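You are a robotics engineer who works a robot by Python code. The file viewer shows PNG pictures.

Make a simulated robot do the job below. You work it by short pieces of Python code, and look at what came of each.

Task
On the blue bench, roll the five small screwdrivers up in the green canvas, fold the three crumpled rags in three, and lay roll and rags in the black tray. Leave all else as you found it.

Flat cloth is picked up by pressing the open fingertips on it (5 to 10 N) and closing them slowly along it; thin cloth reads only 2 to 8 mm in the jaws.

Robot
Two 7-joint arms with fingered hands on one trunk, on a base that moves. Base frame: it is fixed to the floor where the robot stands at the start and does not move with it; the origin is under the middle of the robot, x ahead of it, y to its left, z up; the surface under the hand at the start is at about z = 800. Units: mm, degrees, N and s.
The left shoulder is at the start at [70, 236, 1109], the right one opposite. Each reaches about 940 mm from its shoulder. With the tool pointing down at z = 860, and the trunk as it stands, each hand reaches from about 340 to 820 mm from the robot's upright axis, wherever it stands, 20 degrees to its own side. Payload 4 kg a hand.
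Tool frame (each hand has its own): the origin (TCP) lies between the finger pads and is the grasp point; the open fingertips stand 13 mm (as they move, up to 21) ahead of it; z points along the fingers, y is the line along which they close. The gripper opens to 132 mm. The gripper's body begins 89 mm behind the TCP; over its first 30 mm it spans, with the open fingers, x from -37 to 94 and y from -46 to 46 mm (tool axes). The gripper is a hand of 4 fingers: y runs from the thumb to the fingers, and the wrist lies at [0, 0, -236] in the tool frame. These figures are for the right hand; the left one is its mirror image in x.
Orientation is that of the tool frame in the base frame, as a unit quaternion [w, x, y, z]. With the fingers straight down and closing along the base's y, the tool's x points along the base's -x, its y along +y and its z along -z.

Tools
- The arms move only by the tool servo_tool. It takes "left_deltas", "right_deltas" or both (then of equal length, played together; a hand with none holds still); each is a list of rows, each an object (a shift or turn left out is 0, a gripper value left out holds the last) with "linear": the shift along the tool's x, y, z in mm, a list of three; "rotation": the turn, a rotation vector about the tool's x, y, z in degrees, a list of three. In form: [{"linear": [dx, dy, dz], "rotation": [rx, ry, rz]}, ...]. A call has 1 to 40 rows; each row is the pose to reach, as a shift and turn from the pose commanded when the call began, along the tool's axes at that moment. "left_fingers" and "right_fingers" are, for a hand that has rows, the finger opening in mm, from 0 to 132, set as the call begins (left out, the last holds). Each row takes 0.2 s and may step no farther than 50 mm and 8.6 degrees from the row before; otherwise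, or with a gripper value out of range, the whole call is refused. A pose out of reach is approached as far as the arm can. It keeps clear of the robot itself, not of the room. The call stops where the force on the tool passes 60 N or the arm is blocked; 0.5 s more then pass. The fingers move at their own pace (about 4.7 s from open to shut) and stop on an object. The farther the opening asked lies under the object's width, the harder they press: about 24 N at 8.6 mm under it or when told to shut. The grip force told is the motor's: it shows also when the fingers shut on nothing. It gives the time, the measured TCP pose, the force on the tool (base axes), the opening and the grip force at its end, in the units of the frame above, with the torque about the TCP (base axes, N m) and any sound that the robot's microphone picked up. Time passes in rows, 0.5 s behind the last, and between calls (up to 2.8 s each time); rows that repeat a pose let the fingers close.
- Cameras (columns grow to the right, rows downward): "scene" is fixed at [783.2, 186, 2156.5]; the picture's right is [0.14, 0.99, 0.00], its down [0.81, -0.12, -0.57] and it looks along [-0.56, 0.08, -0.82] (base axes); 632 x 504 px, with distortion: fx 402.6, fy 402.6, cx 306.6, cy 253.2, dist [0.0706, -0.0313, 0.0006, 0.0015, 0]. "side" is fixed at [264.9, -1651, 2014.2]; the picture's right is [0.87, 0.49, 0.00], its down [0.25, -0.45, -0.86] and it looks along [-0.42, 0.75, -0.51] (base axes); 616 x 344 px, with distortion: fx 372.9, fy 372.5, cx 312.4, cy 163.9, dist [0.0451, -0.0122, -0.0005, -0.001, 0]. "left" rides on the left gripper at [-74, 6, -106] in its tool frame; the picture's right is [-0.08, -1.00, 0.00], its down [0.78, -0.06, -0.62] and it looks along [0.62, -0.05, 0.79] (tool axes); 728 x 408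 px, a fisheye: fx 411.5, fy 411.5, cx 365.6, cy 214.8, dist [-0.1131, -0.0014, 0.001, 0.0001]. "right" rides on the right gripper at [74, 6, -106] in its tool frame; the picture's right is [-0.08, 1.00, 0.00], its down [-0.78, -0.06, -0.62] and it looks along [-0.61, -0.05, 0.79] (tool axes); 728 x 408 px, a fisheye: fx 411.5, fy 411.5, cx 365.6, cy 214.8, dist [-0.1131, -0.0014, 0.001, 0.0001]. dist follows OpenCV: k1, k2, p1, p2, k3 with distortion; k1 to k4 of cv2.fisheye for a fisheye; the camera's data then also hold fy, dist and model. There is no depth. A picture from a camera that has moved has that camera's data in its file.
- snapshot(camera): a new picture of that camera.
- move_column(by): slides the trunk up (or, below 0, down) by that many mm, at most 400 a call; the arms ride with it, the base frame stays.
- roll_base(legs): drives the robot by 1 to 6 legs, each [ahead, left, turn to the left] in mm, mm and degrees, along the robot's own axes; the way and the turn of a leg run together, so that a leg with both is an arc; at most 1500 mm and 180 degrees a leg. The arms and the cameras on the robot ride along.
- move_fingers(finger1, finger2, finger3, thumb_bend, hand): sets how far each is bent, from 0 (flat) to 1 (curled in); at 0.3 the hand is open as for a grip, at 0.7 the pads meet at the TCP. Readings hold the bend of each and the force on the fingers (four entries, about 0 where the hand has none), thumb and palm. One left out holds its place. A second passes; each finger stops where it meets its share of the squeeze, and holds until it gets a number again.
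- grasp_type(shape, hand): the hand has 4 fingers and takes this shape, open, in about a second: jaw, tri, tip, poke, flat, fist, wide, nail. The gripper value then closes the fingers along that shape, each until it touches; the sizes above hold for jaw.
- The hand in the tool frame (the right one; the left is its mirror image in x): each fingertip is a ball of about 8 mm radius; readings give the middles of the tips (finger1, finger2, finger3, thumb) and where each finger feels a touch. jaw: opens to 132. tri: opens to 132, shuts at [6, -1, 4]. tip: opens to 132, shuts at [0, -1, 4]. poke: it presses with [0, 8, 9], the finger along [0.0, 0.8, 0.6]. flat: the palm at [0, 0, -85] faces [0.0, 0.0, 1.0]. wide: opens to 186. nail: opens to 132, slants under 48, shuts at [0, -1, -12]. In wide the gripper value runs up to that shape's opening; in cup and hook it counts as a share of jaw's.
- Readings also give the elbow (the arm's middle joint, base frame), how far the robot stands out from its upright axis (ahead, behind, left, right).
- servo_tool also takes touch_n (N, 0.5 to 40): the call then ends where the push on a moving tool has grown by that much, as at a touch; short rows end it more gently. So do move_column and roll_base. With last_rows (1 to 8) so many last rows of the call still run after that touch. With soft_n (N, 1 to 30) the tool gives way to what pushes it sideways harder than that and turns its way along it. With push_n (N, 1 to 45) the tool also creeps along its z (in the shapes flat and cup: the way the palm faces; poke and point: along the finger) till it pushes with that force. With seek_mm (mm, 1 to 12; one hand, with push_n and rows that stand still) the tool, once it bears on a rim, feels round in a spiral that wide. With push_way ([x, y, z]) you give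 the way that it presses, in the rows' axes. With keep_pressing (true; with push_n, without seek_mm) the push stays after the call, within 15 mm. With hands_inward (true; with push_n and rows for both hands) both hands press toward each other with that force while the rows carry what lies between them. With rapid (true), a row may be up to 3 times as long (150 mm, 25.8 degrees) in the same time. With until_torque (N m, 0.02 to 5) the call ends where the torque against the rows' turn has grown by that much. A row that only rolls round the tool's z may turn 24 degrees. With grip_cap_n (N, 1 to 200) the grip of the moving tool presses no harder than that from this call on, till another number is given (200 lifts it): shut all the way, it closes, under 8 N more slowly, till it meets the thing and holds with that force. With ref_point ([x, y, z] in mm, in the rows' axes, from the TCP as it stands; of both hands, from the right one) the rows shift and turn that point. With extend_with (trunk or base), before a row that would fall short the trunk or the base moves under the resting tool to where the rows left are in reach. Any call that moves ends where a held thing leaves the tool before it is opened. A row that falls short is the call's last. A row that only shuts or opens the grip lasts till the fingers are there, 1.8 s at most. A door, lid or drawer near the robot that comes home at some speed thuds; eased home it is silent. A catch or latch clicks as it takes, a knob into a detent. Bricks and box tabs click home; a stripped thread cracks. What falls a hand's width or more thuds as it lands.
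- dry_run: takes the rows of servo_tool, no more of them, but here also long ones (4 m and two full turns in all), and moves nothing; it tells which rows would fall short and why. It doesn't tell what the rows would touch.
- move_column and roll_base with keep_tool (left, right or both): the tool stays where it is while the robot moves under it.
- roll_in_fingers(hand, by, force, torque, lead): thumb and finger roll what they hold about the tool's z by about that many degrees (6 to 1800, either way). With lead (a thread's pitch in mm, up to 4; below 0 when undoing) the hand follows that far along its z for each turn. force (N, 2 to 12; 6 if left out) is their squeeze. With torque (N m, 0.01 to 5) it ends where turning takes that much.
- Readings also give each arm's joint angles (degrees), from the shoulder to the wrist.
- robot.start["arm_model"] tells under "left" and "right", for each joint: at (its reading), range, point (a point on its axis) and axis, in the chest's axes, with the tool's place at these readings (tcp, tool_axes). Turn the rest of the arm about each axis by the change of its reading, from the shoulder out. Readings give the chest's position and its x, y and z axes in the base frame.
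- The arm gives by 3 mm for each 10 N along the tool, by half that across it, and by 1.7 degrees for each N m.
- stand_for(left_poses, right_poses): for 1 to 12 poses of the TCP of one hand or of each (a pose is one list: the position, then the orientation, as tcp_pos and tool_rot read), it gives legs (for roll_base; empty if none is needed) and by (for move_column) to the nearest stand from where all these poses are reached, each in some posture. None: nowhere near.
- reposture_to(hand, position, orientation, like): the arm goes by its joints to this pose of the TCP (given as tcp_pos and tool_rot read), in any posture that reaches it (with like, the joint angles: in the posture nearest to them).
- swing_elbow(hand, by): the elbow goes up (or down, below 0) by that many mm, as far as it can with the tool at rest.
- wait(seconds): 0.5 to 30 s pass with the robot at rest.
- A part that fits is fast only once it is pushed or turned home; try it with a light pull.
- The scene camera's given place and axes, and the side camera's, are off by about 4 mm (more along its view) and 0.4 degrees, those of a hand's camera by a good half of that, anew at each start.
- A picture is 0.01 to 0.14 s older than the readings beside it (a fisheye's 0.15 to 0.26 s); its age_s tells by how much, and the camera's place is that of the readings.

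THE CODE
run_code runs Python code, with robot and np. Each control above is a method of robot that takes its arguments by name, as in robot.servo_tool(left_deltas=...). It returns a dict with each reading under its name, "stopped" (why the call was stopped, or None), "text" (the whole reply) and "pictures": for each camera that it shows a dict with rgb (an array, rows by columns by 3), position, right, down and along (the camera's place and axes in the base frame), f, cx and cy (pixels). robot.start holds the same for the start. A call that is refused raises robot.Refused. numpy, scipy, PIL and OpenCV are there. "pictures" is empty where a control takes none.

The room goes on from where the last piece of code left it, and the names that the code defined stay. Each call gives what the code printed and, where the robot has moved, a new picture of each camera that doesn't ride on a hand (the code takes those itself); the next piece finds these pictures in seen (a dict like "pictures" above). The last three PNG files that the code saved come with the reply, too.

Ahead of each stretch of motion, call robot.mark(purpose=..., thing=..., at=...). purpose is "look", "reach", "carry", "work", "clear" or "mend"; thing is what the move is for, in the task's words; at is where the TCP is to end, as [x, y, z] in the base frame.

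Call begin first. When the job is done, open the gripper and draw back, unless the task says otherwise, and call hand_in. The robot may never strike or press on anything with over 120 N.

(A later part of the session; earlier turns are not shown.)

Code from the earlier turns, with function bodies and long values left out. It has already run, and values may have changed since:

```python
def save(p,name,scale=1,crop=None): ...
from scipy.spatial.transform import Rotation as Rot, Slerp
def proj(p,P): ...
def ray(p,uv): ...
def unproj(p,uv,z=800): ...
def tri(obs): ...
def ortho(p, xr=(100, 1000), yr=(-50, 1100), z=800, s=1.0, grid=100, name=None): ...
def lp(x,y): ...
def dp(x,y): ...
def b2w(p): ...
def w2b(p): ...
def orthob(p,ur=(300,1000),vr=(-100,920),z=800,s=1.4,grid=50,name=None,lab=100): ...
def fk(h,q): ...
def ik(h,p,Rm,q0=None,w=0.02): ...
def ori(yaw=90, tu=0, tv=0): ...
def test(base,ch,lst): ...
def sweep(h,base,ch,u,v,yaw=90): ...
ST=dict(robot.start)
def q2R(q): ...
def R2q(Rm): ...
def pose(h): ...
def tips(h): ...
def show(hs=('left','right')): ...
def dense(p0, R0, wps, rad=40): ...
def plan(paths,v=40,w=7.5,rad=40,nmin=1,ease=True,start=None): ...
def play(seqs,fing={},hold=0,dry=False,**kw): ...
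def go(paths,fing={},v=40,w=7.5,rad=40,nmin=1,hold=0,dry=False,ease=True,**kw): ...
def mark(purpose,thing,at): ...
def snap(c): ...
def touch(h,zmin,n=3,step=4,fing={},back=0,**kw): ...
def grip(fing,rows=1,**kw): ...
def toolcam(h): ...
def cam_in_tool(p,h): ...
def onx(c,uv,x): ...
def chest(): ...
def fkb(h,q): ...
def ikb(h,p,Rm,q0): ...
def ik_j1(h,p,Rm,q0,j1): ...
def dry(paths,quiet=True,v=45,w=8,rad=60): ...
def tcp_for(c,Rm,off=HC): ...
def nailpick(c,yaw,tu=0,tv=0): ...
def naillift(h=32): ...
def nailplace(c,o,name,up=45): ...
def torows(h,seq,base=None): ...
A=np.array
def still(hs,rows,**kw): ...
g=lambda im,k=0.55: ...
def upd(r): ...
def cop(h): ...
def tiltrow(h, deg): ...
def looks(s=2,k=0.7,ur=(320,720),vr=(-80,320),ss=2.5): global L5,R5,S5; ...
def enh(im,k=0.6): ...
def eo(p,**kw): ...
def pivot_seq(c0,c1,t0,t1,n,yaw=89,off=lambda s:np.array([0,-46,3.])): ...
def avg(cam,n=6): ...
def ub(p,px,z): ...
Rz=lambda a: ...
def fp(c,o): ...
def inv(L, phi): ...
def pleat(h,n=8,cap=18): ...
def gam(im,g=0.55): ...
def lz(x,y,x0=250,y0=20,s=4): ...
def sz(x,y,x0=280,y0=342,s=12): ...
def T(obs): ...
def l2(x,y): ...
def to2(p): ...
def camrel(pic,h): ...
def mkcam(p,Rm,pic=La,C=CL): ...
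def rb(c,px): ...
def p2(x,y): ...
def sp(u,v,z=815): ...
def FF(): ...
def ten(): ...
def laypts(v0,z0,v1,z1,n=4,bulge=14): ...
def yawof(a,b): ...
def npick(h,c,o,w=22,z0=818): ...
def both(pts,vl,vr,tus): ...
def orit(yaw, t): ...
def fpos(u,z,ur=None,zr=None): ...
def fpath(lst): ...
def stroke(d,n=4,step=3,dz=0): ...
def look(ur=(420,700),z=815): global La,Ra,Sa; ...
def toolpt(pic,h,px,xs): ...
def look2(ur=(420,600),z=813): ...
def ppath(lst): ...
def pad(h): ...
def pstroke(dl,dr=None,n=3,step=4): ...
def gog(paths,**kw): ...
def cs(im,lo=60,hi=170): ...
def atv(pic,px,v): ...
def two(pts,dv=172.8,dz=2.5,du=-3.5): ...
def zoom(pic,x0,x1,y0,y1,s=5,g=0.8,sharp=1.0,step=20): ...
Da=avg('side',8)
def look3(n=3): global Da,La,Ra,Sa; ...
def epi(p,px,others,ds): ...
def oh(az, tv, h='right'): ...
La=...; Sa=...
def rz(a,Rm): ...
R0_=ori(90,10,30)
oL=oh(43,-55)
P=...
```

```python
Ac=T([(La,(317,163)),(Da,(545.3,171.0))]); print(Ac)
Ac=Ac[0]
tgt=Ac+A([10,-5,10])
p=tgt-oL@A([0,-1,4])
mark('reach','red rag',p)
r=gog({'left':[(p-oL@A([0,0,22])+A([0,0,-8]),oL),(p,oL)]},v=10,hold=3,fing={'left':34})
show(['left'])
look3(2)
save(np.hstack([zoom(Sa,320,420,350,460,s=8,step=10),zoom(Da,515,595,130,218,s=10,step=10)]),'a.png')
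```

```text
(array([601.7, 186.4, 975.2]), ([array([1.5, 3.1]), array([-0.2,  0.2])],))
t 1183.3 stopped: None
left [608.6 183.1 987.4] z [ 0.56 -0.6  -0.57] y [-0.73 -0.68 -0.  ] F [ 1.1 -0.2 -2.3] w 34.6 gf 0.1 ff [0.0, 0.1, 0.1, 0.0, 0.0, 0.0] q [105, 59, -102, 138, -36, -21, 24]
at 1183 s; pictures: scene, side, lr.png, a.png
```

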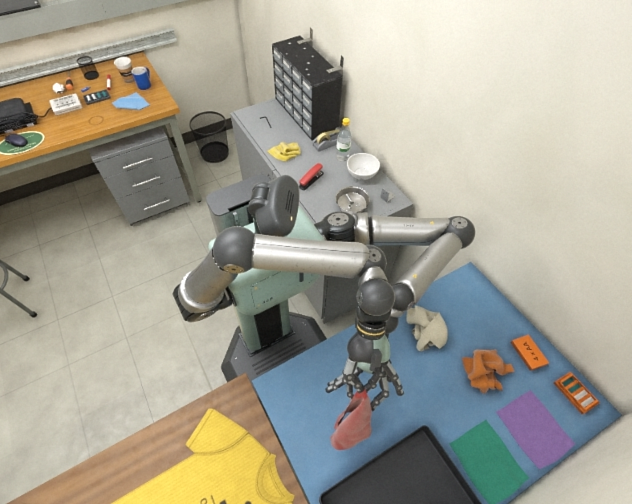

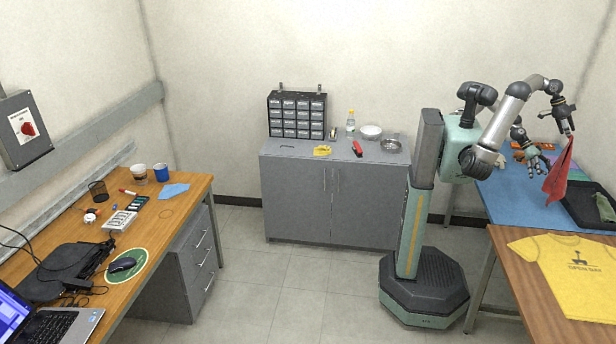

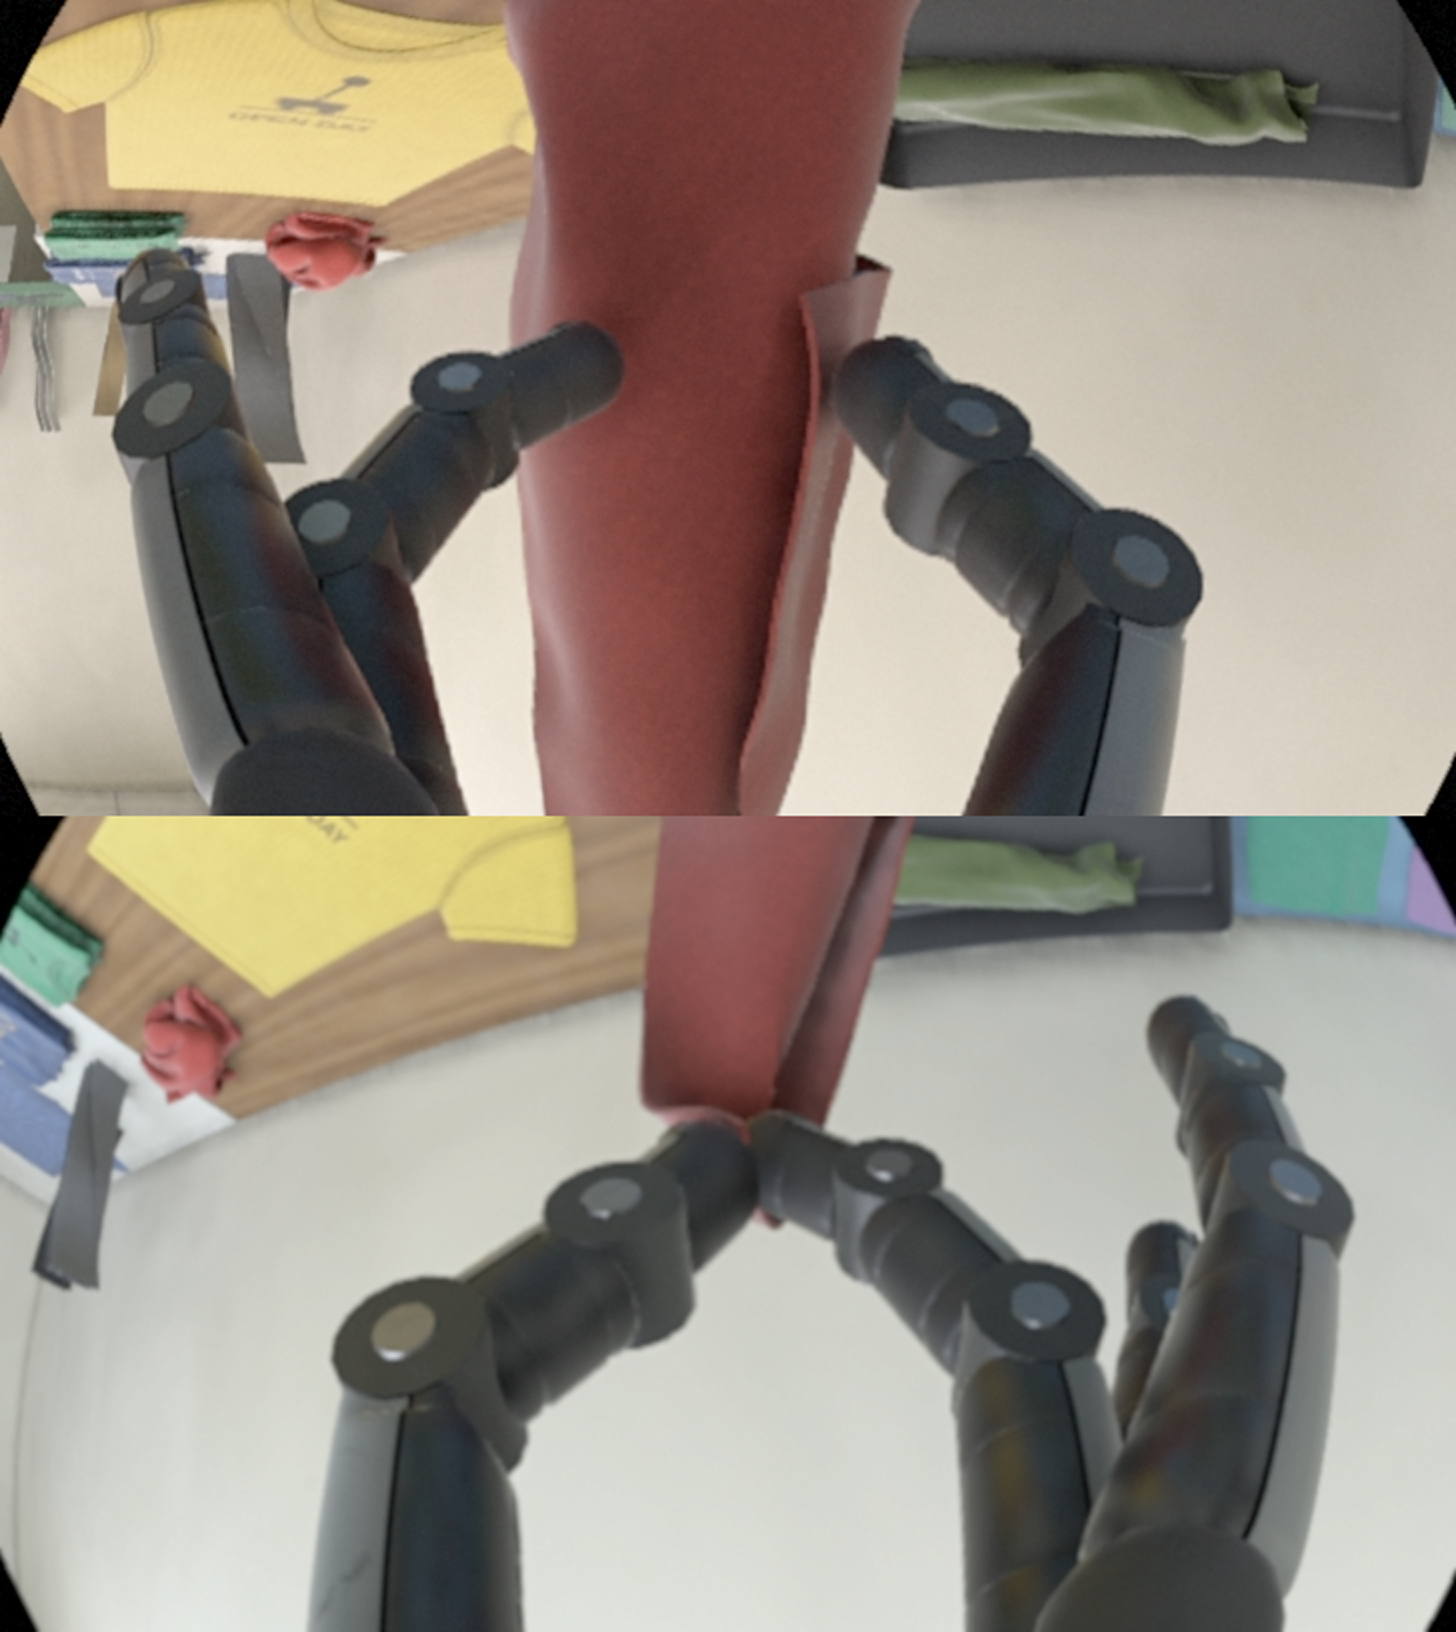

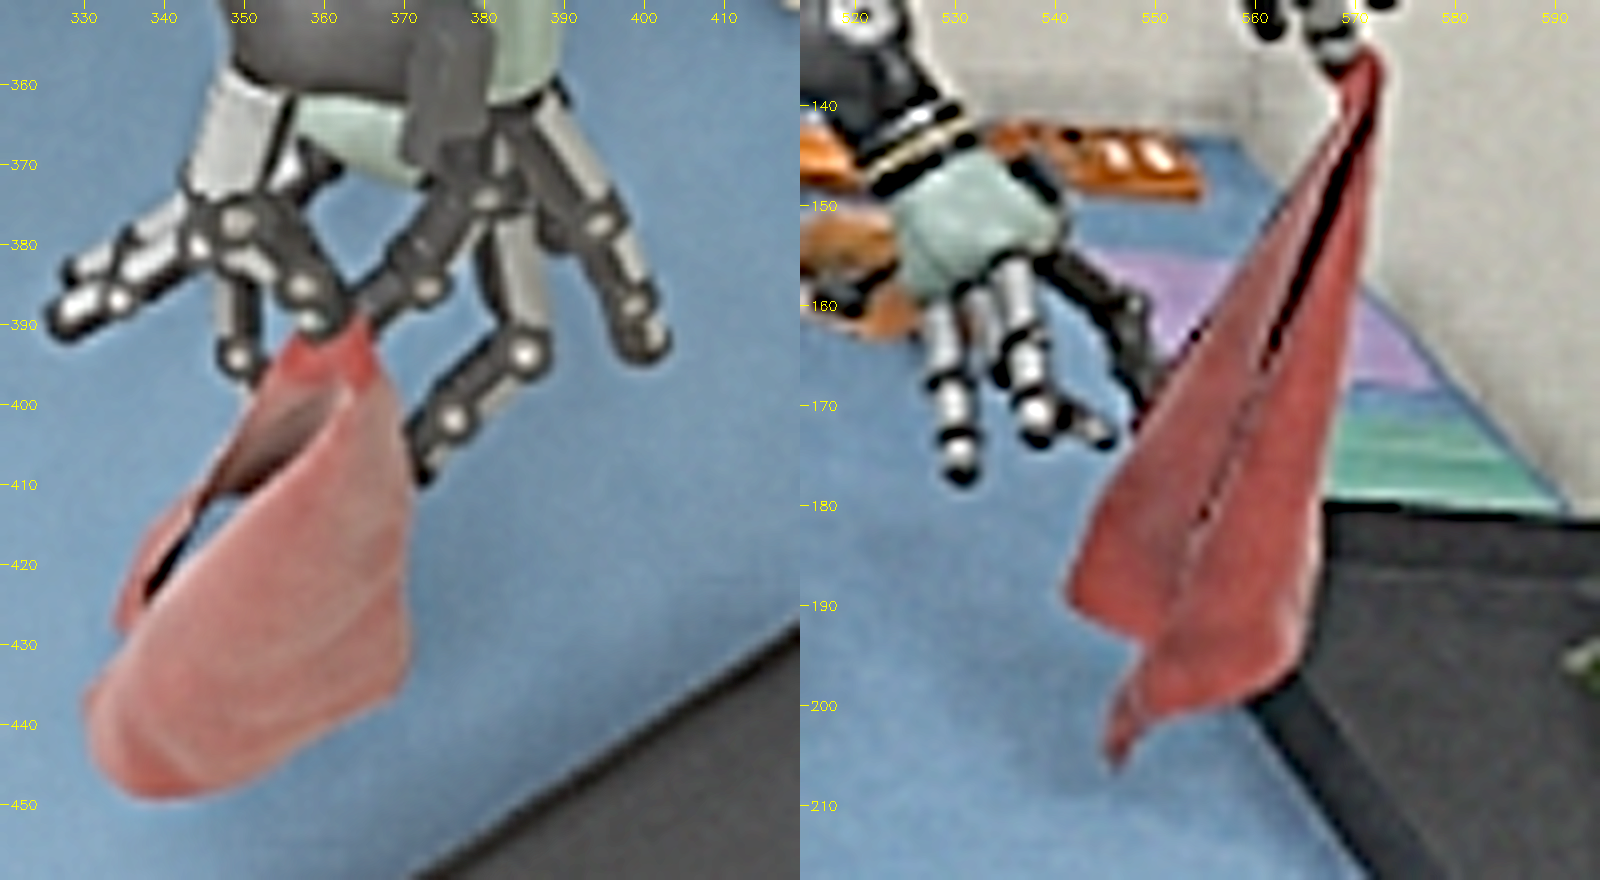

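```python
look3(4)
save(np.hstack([zoom(La,290,460,110,270,s=6,g=0.6),zoom(Da,525,573,148,196,s=20,step=10)]),'lr.png')
print([np.round(proj(Da,b2w(x))+A([-1,1.2]),1) for x in tips('left')])
o_,d_=rb(La,(401,147)); p,Rm=pose('left')
for t in (115,125,135,145,155):
    X=o_+d_*t; print(t,X.round(0),(Rm.T@(X-p)).round(0),np.round(proj(Da,b2w(X))+A([-1,1.2]),1),np.round(proj(Sa,b2w(X)),1))
```

```text
[array([530.8, 177.2]), array([544.7, 173.1]), array([538.7, 173.2]), array([549.8, 169.8])]
115 [604. 200. 974.] [-20.  -8.  -5.] [543.5 171.3] [368.5 397.8]
125 [612. 193. 973.] [-15.  -9.   4.] [545.5 172.2] [368.1 401.6]
135 [619. 187. 972.] [-10. -10.  13.] [547.5 173.2] [367.7 405.3]
145 [627. 180. 971.] [ -6. -11.  21.] [549.6 174.1] [367.3 409.1]
155 [634. 174. 970.] [ -1. -13.  30.] [551.6 175.1] [366.9 412.9]
at 1183 s; pictures: lr.png
```

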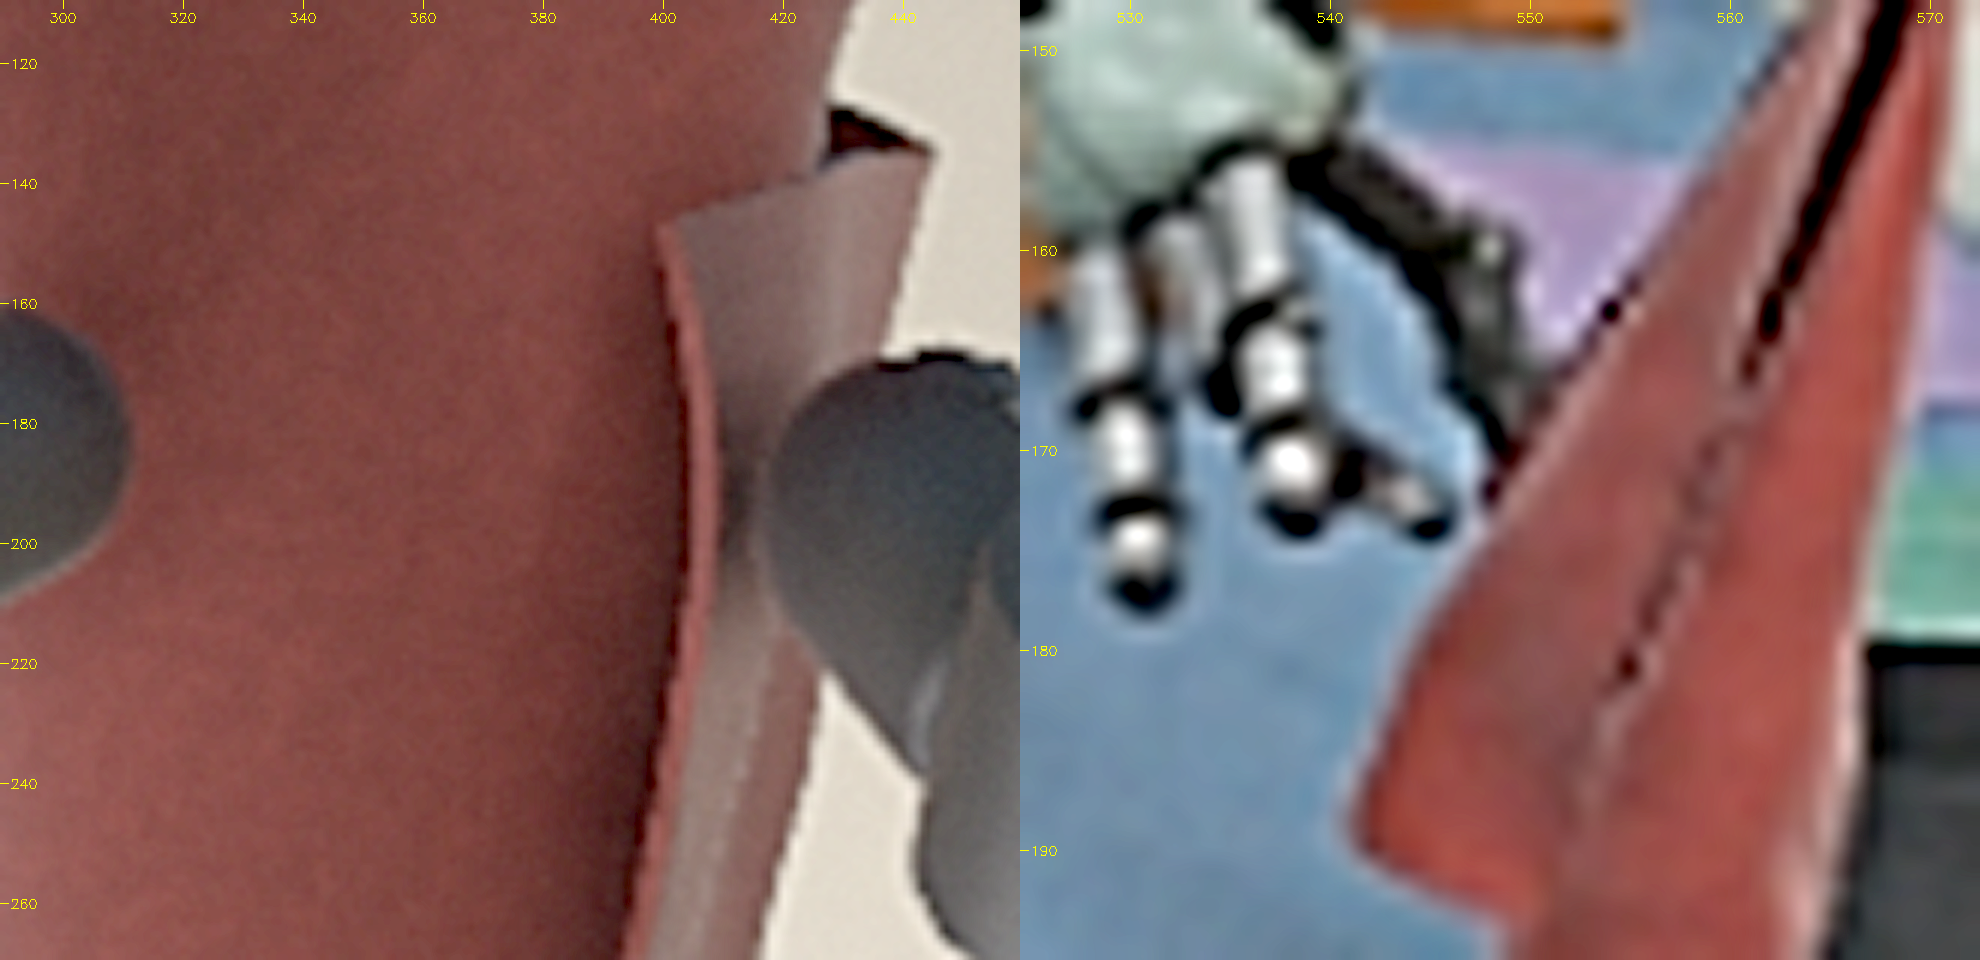

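```python
p,Rm=pose('left')
r=gog({'left':[(p+A([14.5,-1.5,-2]),Rm)]},v=6,hold=2,fing={'left':26})
snap('left');La=avg('left',2); a=zoom(La,280,460,110,270,s=4,g=0.6)
grip({'left':0},rows=2,grip_cap_n=24)
show()
snap('left');La=avg('left',2); b=zoom(La,280,460,110,270,s=4,g=0.6)
save(np.hstack([a,b]),'a.png')
```

```text
t 1187.5 stopped: None
left [623.2 180.9 985.5] z [ 0.56 -0.6  -0.57] y [-0.73 -0.68 -0.  ] F [ 1.5  0.1 -2.3] w 0.0 gf 24.2 ff [0.1, 0.0, 0.0, 0.0, 0.0, 0.1] q [106, 57, -103, 135, -35, -21, 22]
right [ 614.2  140.  1222.1] z [ 0.42 -0.31 -0.85] y [ 0.37  0.92 -0.15] F [-0.4 -0.3  1.8] w 0.0 gf 23.9 ff [0.1, 0.0, 0.0, 0.0, 0.0, 0.1] q [162, -14, -124, 79, -79, 50, 91]
at 1188 s; pictures: scene, side, a.png
```

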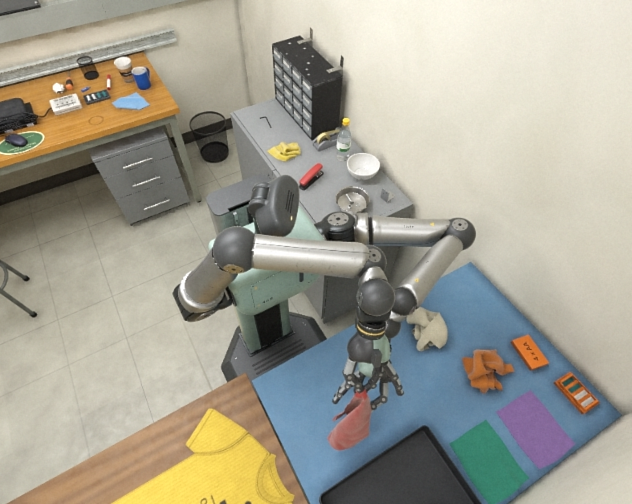

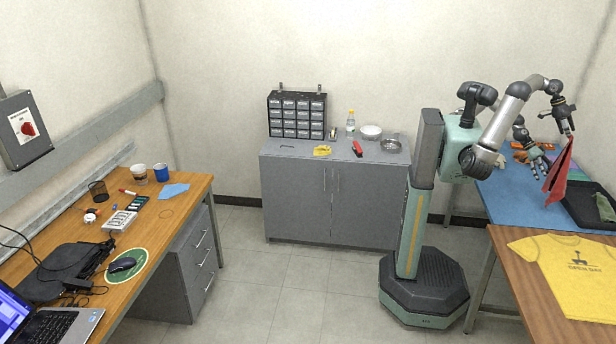

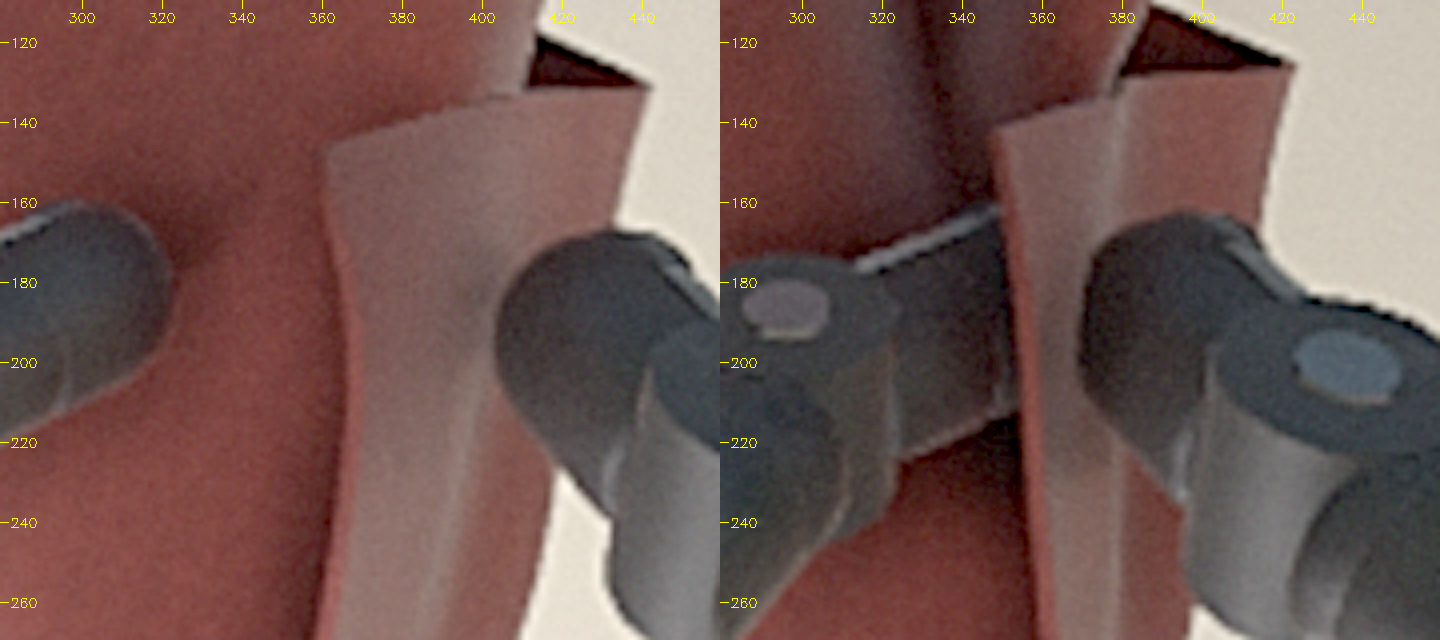

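```python
from scipy.spatial.transform import Slerp
def slerpm(Ra_,Rb_,t): return Slerp([0,1],Rot.from_matrix([Ra_,Rb_]))(t).as_matrix()
def spread(pr1,d1,RL1,RR1,n=6,slack=6):
    pl0,RL0=pose('left');pr0,RR0=pose('right'); r0=pl0-pr0; r1=A([0,d1,0.]); L=[];R=[]
    for i in range(1,n+1):
        t=i/n; e0=r0/np.linalg.norm(r0); e1=r1/d1; w=np.arccos(e0@e1)
        e=(np.sin((1-t)*w)*e0+np.sin(t*w)*e1)/np.sin(w)
        d=(1-t)*np.linalg.norm(r0)+t*d1-slack*np.sin(np.pi*t)
        pr=pr0+(A(pr1)-pr0)*t
        R.append((pr,slerpm(RR0,RR1,t))); L.append((pr+e*d,slerpm(RL0,RL1,t)))
    return {'left':L,'right':R}
mark('work','red rag',(640,280,1160))
P=spread((640,46,1160),234,ori(90,8,-20),ori(90,8,20))
print(dry(P))
r=gog(P,v=22,w=5.5,hold=3)
show()
look3(2)
save(np.hstack([zoom(Sa,290,460,330,500,s=5,step=20),zoom(Da,490,610,100,221,s=7,step=10)[:847].repeat(1,0)[:847][:847].copy()[:847]][0:1]),'a.png')
```

```text
(14, 'every row is in reach')
t 1193.8 stopped: None
left [ 640.2  279.6 1160.5] z [ 0.14 -0.34 -0.93] y [-0.99 -0.05 -0.13] F [ 0.8 -0.5 -1.3] w 0.0 gf 24.6 ff [0.1, 0.0, 0.0, 0.0, 0.1, 0.0] q [143, 37, -115, 94, -71, 46, -24]
right [ 639.7   45.4 1159.7] z [ 0.15  0.34 -0.93] y [-0.99  0.05 -0.14] F [-0.2 -0.3  0.8] w 0.0 gf 23.3 ff [0.1, 0.1, 0.0, 0.0, 0.0, 0.0] q [148, 29, -122, 97, -55, 48, -10]
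at 1195 s; pictures: scene, side, lr.png, a.png
```

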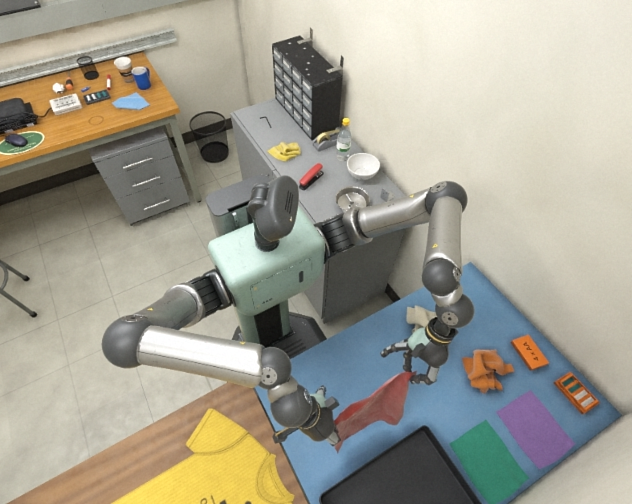

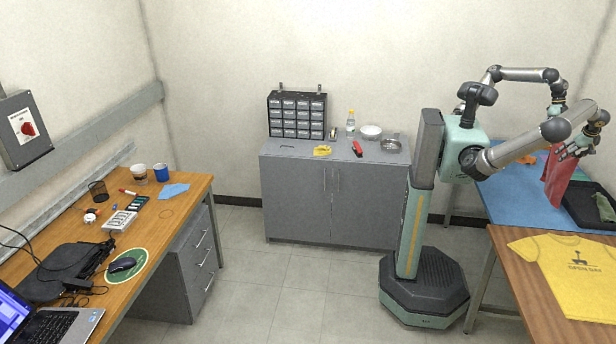

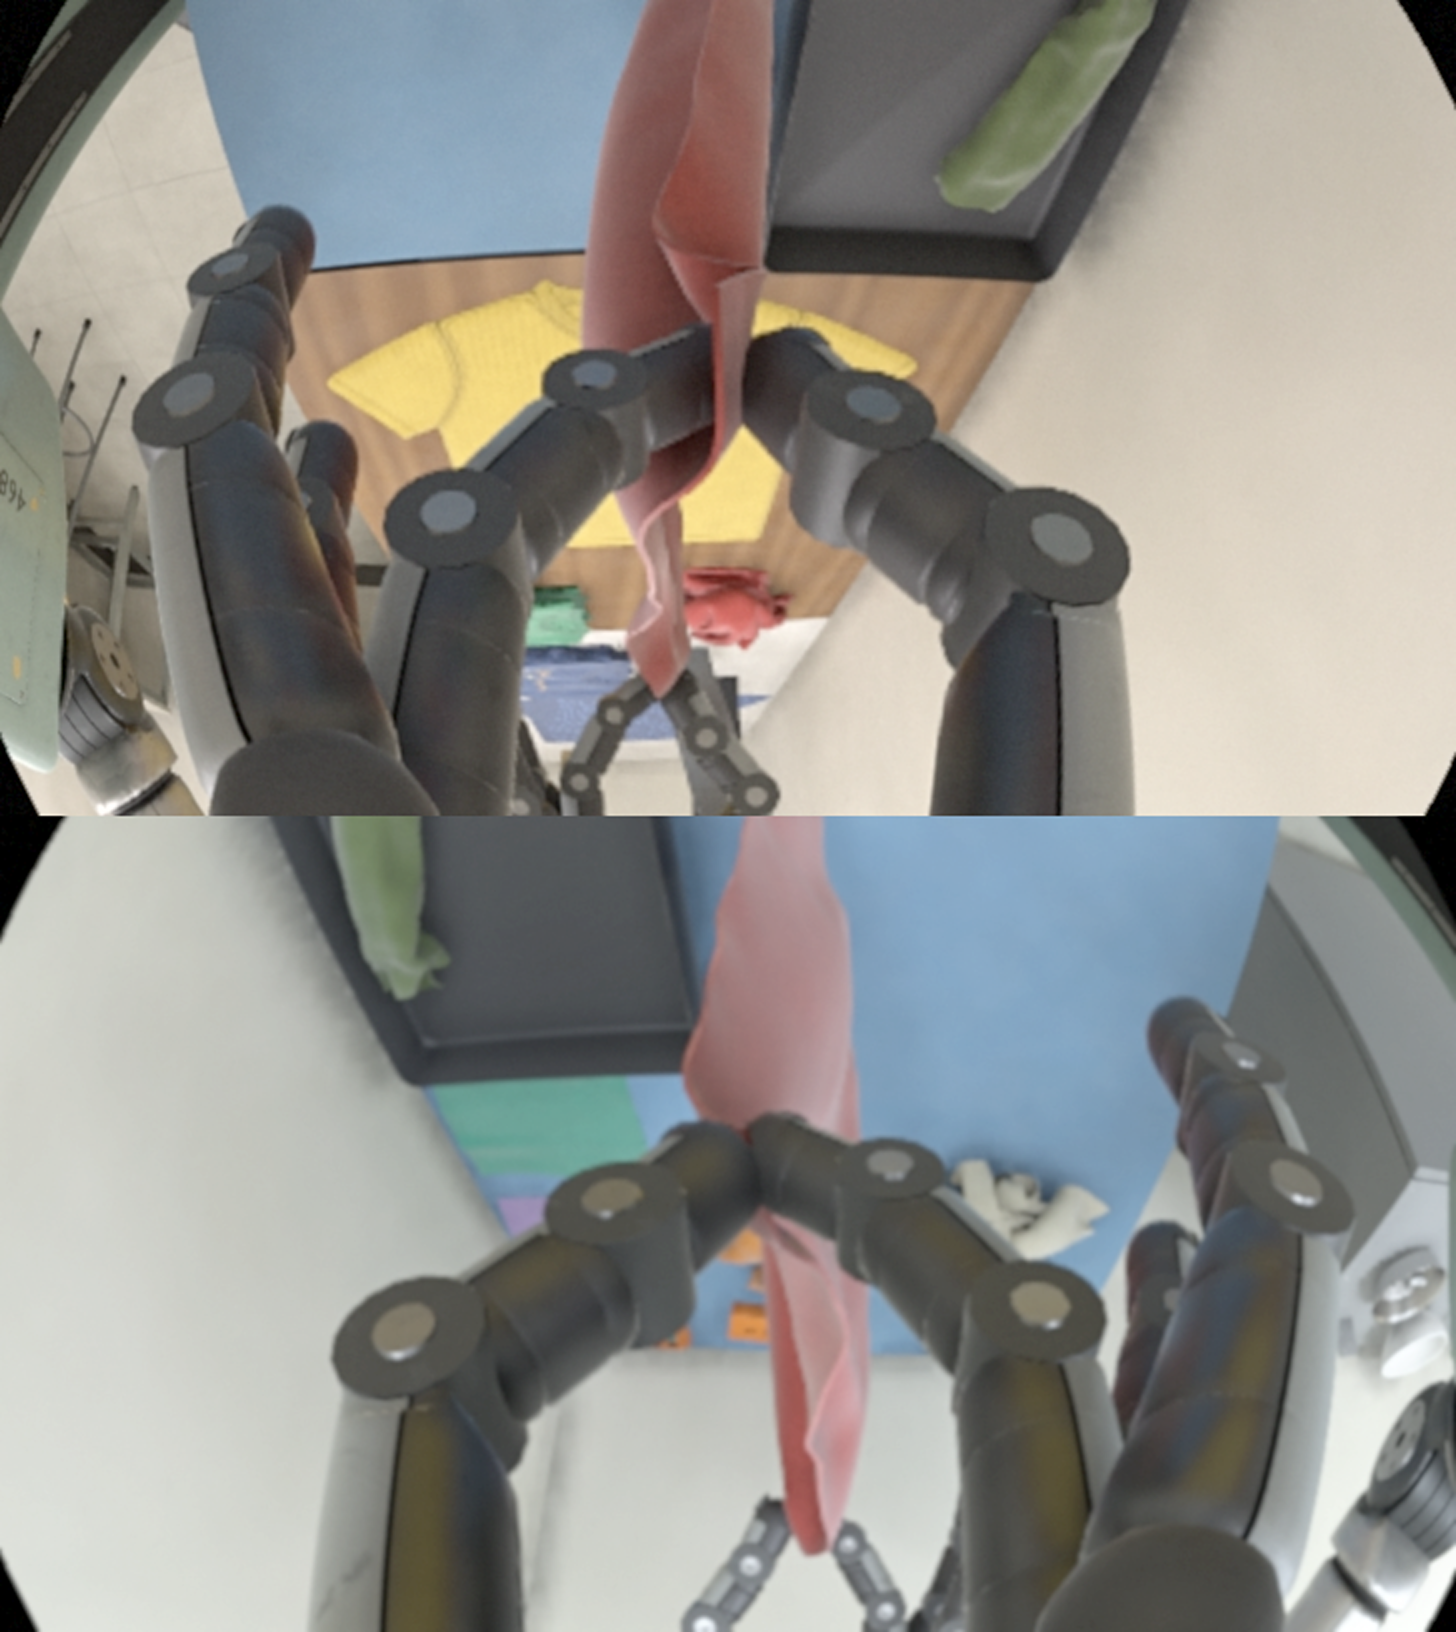

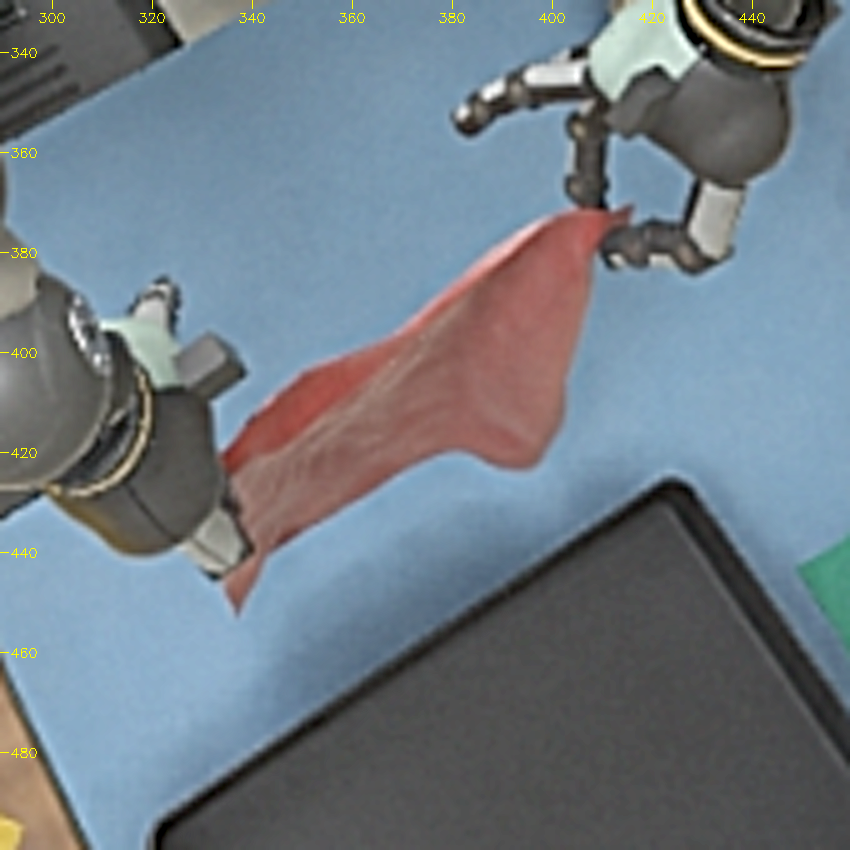

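```python
r=gog({'left':[((645,284,1160),ori(90,8,-20))],'right':[((645,41,1160),ori(90,8,20))]},v=4,hold=2)
show(); print(ST['left_mean force'],ST['right_mean force'])
look3(3)
save(np.hstack([zoom(Sa,310,430,350,470,s=7,step=20),zoom(Da,520,600,140,224,s=10,step=10)]),'a.png')
```

```text
t 1197.1 stopped: None
left [ 645.   284.  1159.5] z [ 0.14 -0.34 -0.93] y [-0.99 -0.05 -0.13] F [ 0.7 -0.4 -0.6] w 0.0 gf 24.4 ff [0.0, 0.0, 0.0, 0.0, 0.1, 0.0] q [143, 37, -115, 94, -72, 46, -25]
right [ 645.    41.1 1159.7] z [ 0.14  0.34 -0.93] y [-0.99  0.04 -0.13] F [ 0.1 -0.6  1.1] w 0.0 gf 24.0 ff [0.0, 0.1, 0.0, 0.0, 0.1, 0.0] q [148, 28, -123, 95, -55, 49, -11]
[0.64, 0.0, -0.86] [0.24, -0.45, 1.14]
at 1198 s; pictures: scene, side, lr.png, a.png
```

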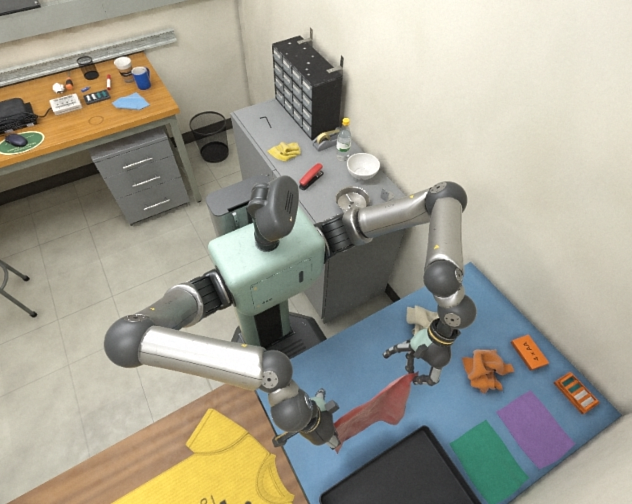

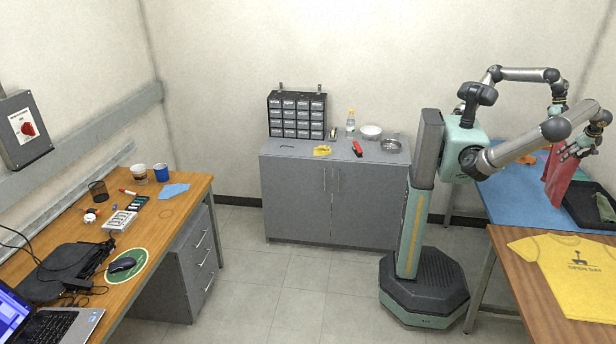

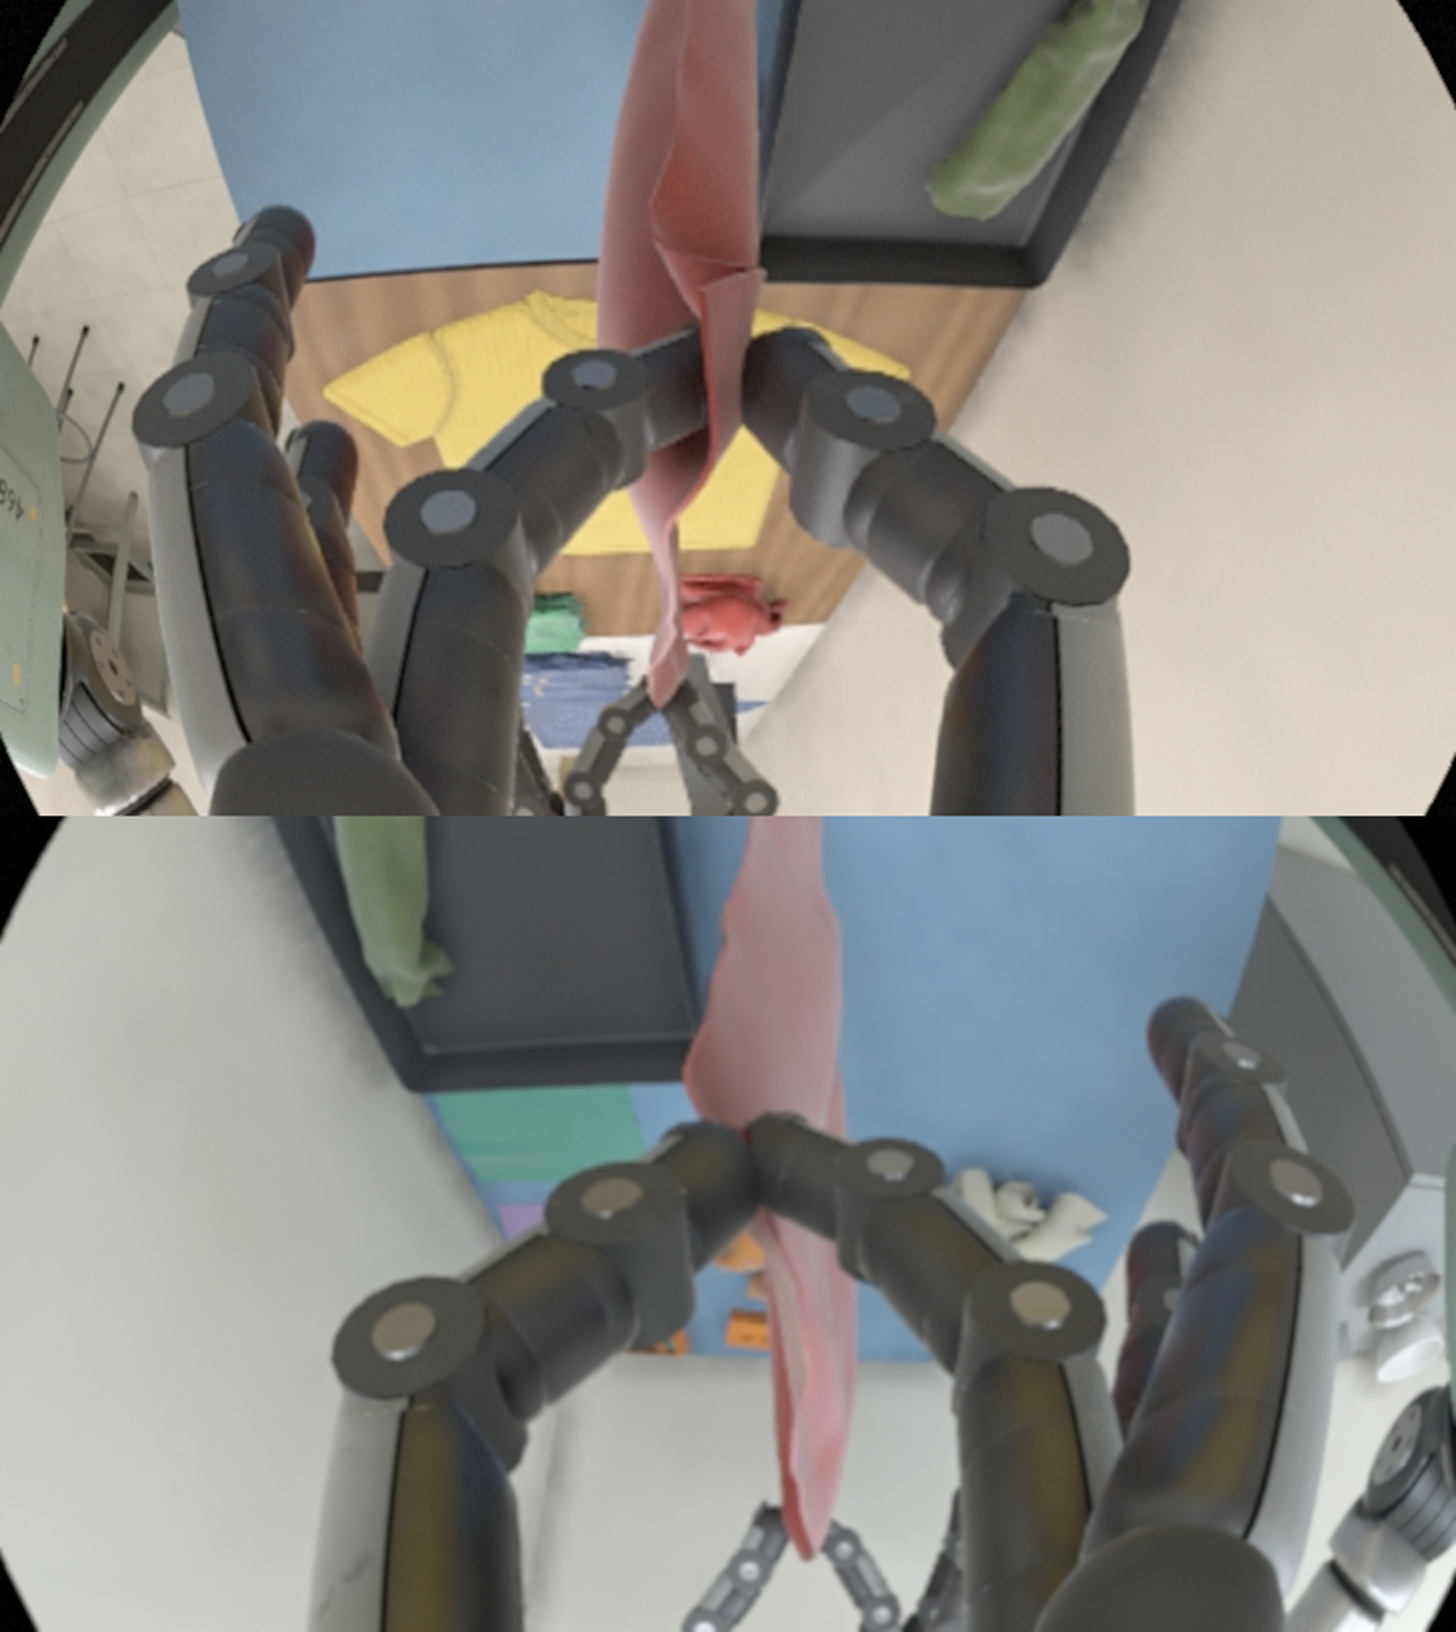

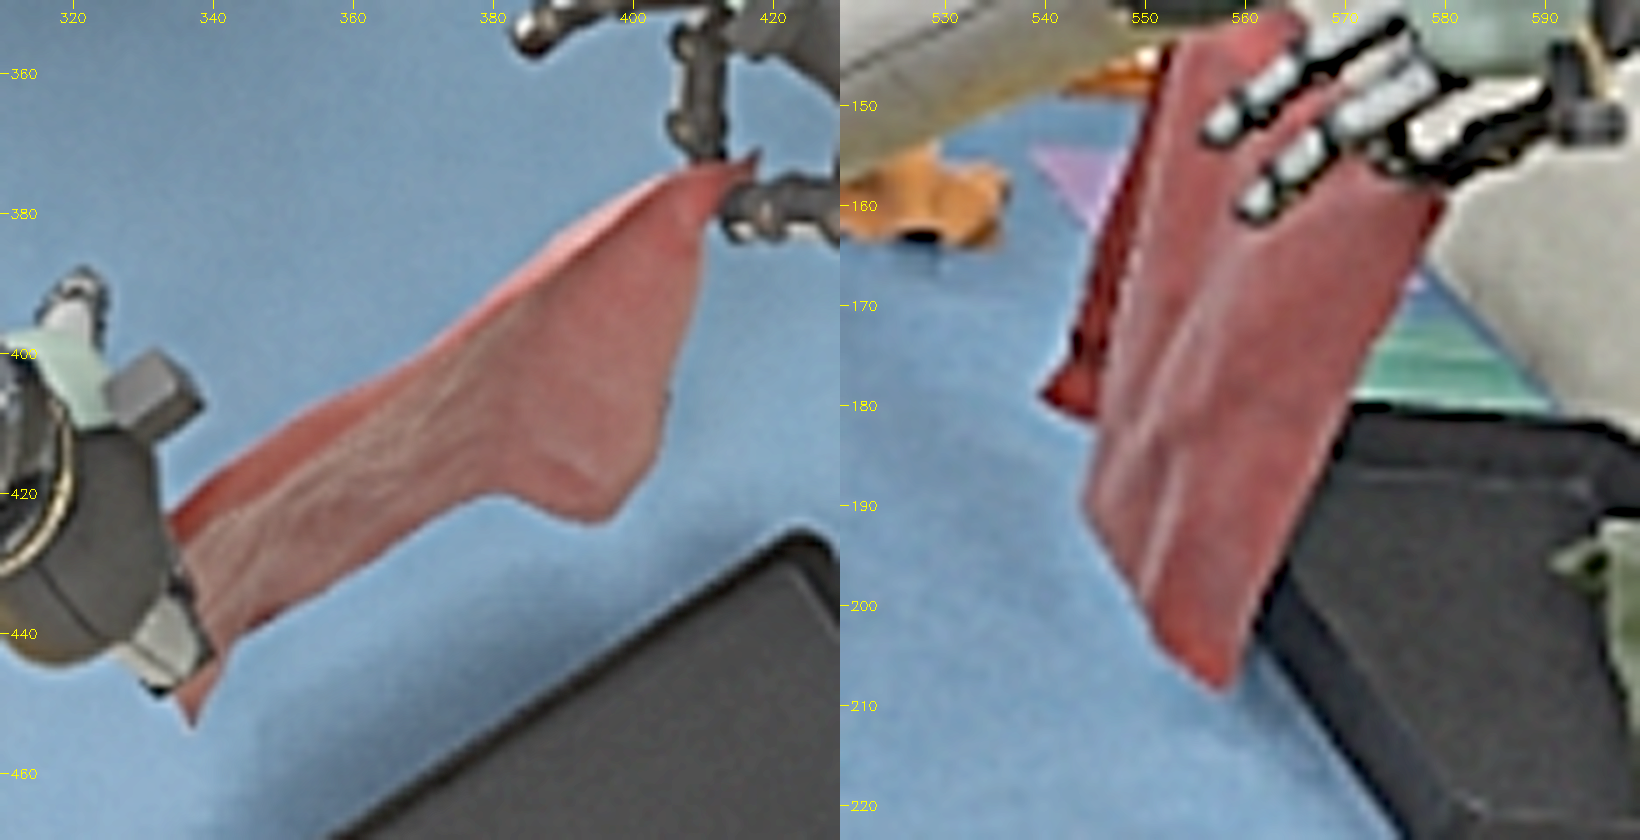

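```python
print('C',T([(Sa,(337,453)),(Da,(557.8,208.3))]), 'D',T([(Sa,(403,414)),(Da,(539.5,179))]))
def foldpath(pts,vl,vr,dzr=1.5):
    # pts: (u,z,tu,tv)
    return {'left':[((u,vl,z),ori(90,tu,-tv)) for u,z,tu,tv in pts],'right':[((u,vr,z+dzr),ori(90,tu,tv)) for u,z,tu,tv in pts]}
mark('work','red rag',(535,284,1010))
P=foldpath([(655,1140,8,20),(645,1118,7,19),(590,1065,4,17),(535,1012,0,15)],285,40)
print(dry(P))
r=gog(P,v=16,rad=15,hold=2)
show()
def lookf(ur=(460,760),vr=(-20,340),z=803):
    look3(3)
    save(gam(eo(Sa,ur=ur,vr=vr,z=z,s=3,grid=20),0.8),'a.png')
lookf()
```

```text
C (array([663. ,  68.1, 830.4]), ([array([ 0.1, -0.6]), array([0.3, 0.2])],)) D (array([663.6, 305.5, 847.7]), ([array([ 0. , -4.2]), array([2.1, 1.2])],))
(5, 'every row is in reach')
t 1200.8 stopped: None
left [ 534.4  285.4 1012.6] z [-0.   -0.26 -0.97] y [-1. -0.  0.] F [ 0.7 -0.3 -1. ] w 0.0 gf 24.2 ff [0.0, 0.1, 0.0, 0.0, 0.1, 0.0] q [135, 48, -114, 123, -66, 34, -10]
right [ 534.1   40.5 1013.9] z [-0.    0.26 -0.96] y [-1.    0.01  0.  ] F [ 0.  -0.5  0.6] w 0.0 gf 24.4 ff [0.0, 0.0, 0.0, 0.1, 0.0, 0.0] q [140, 36, -121, 122, -52, 35, 2]
at 1201 s; pictures: scene, side, lr.png, a.png
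```

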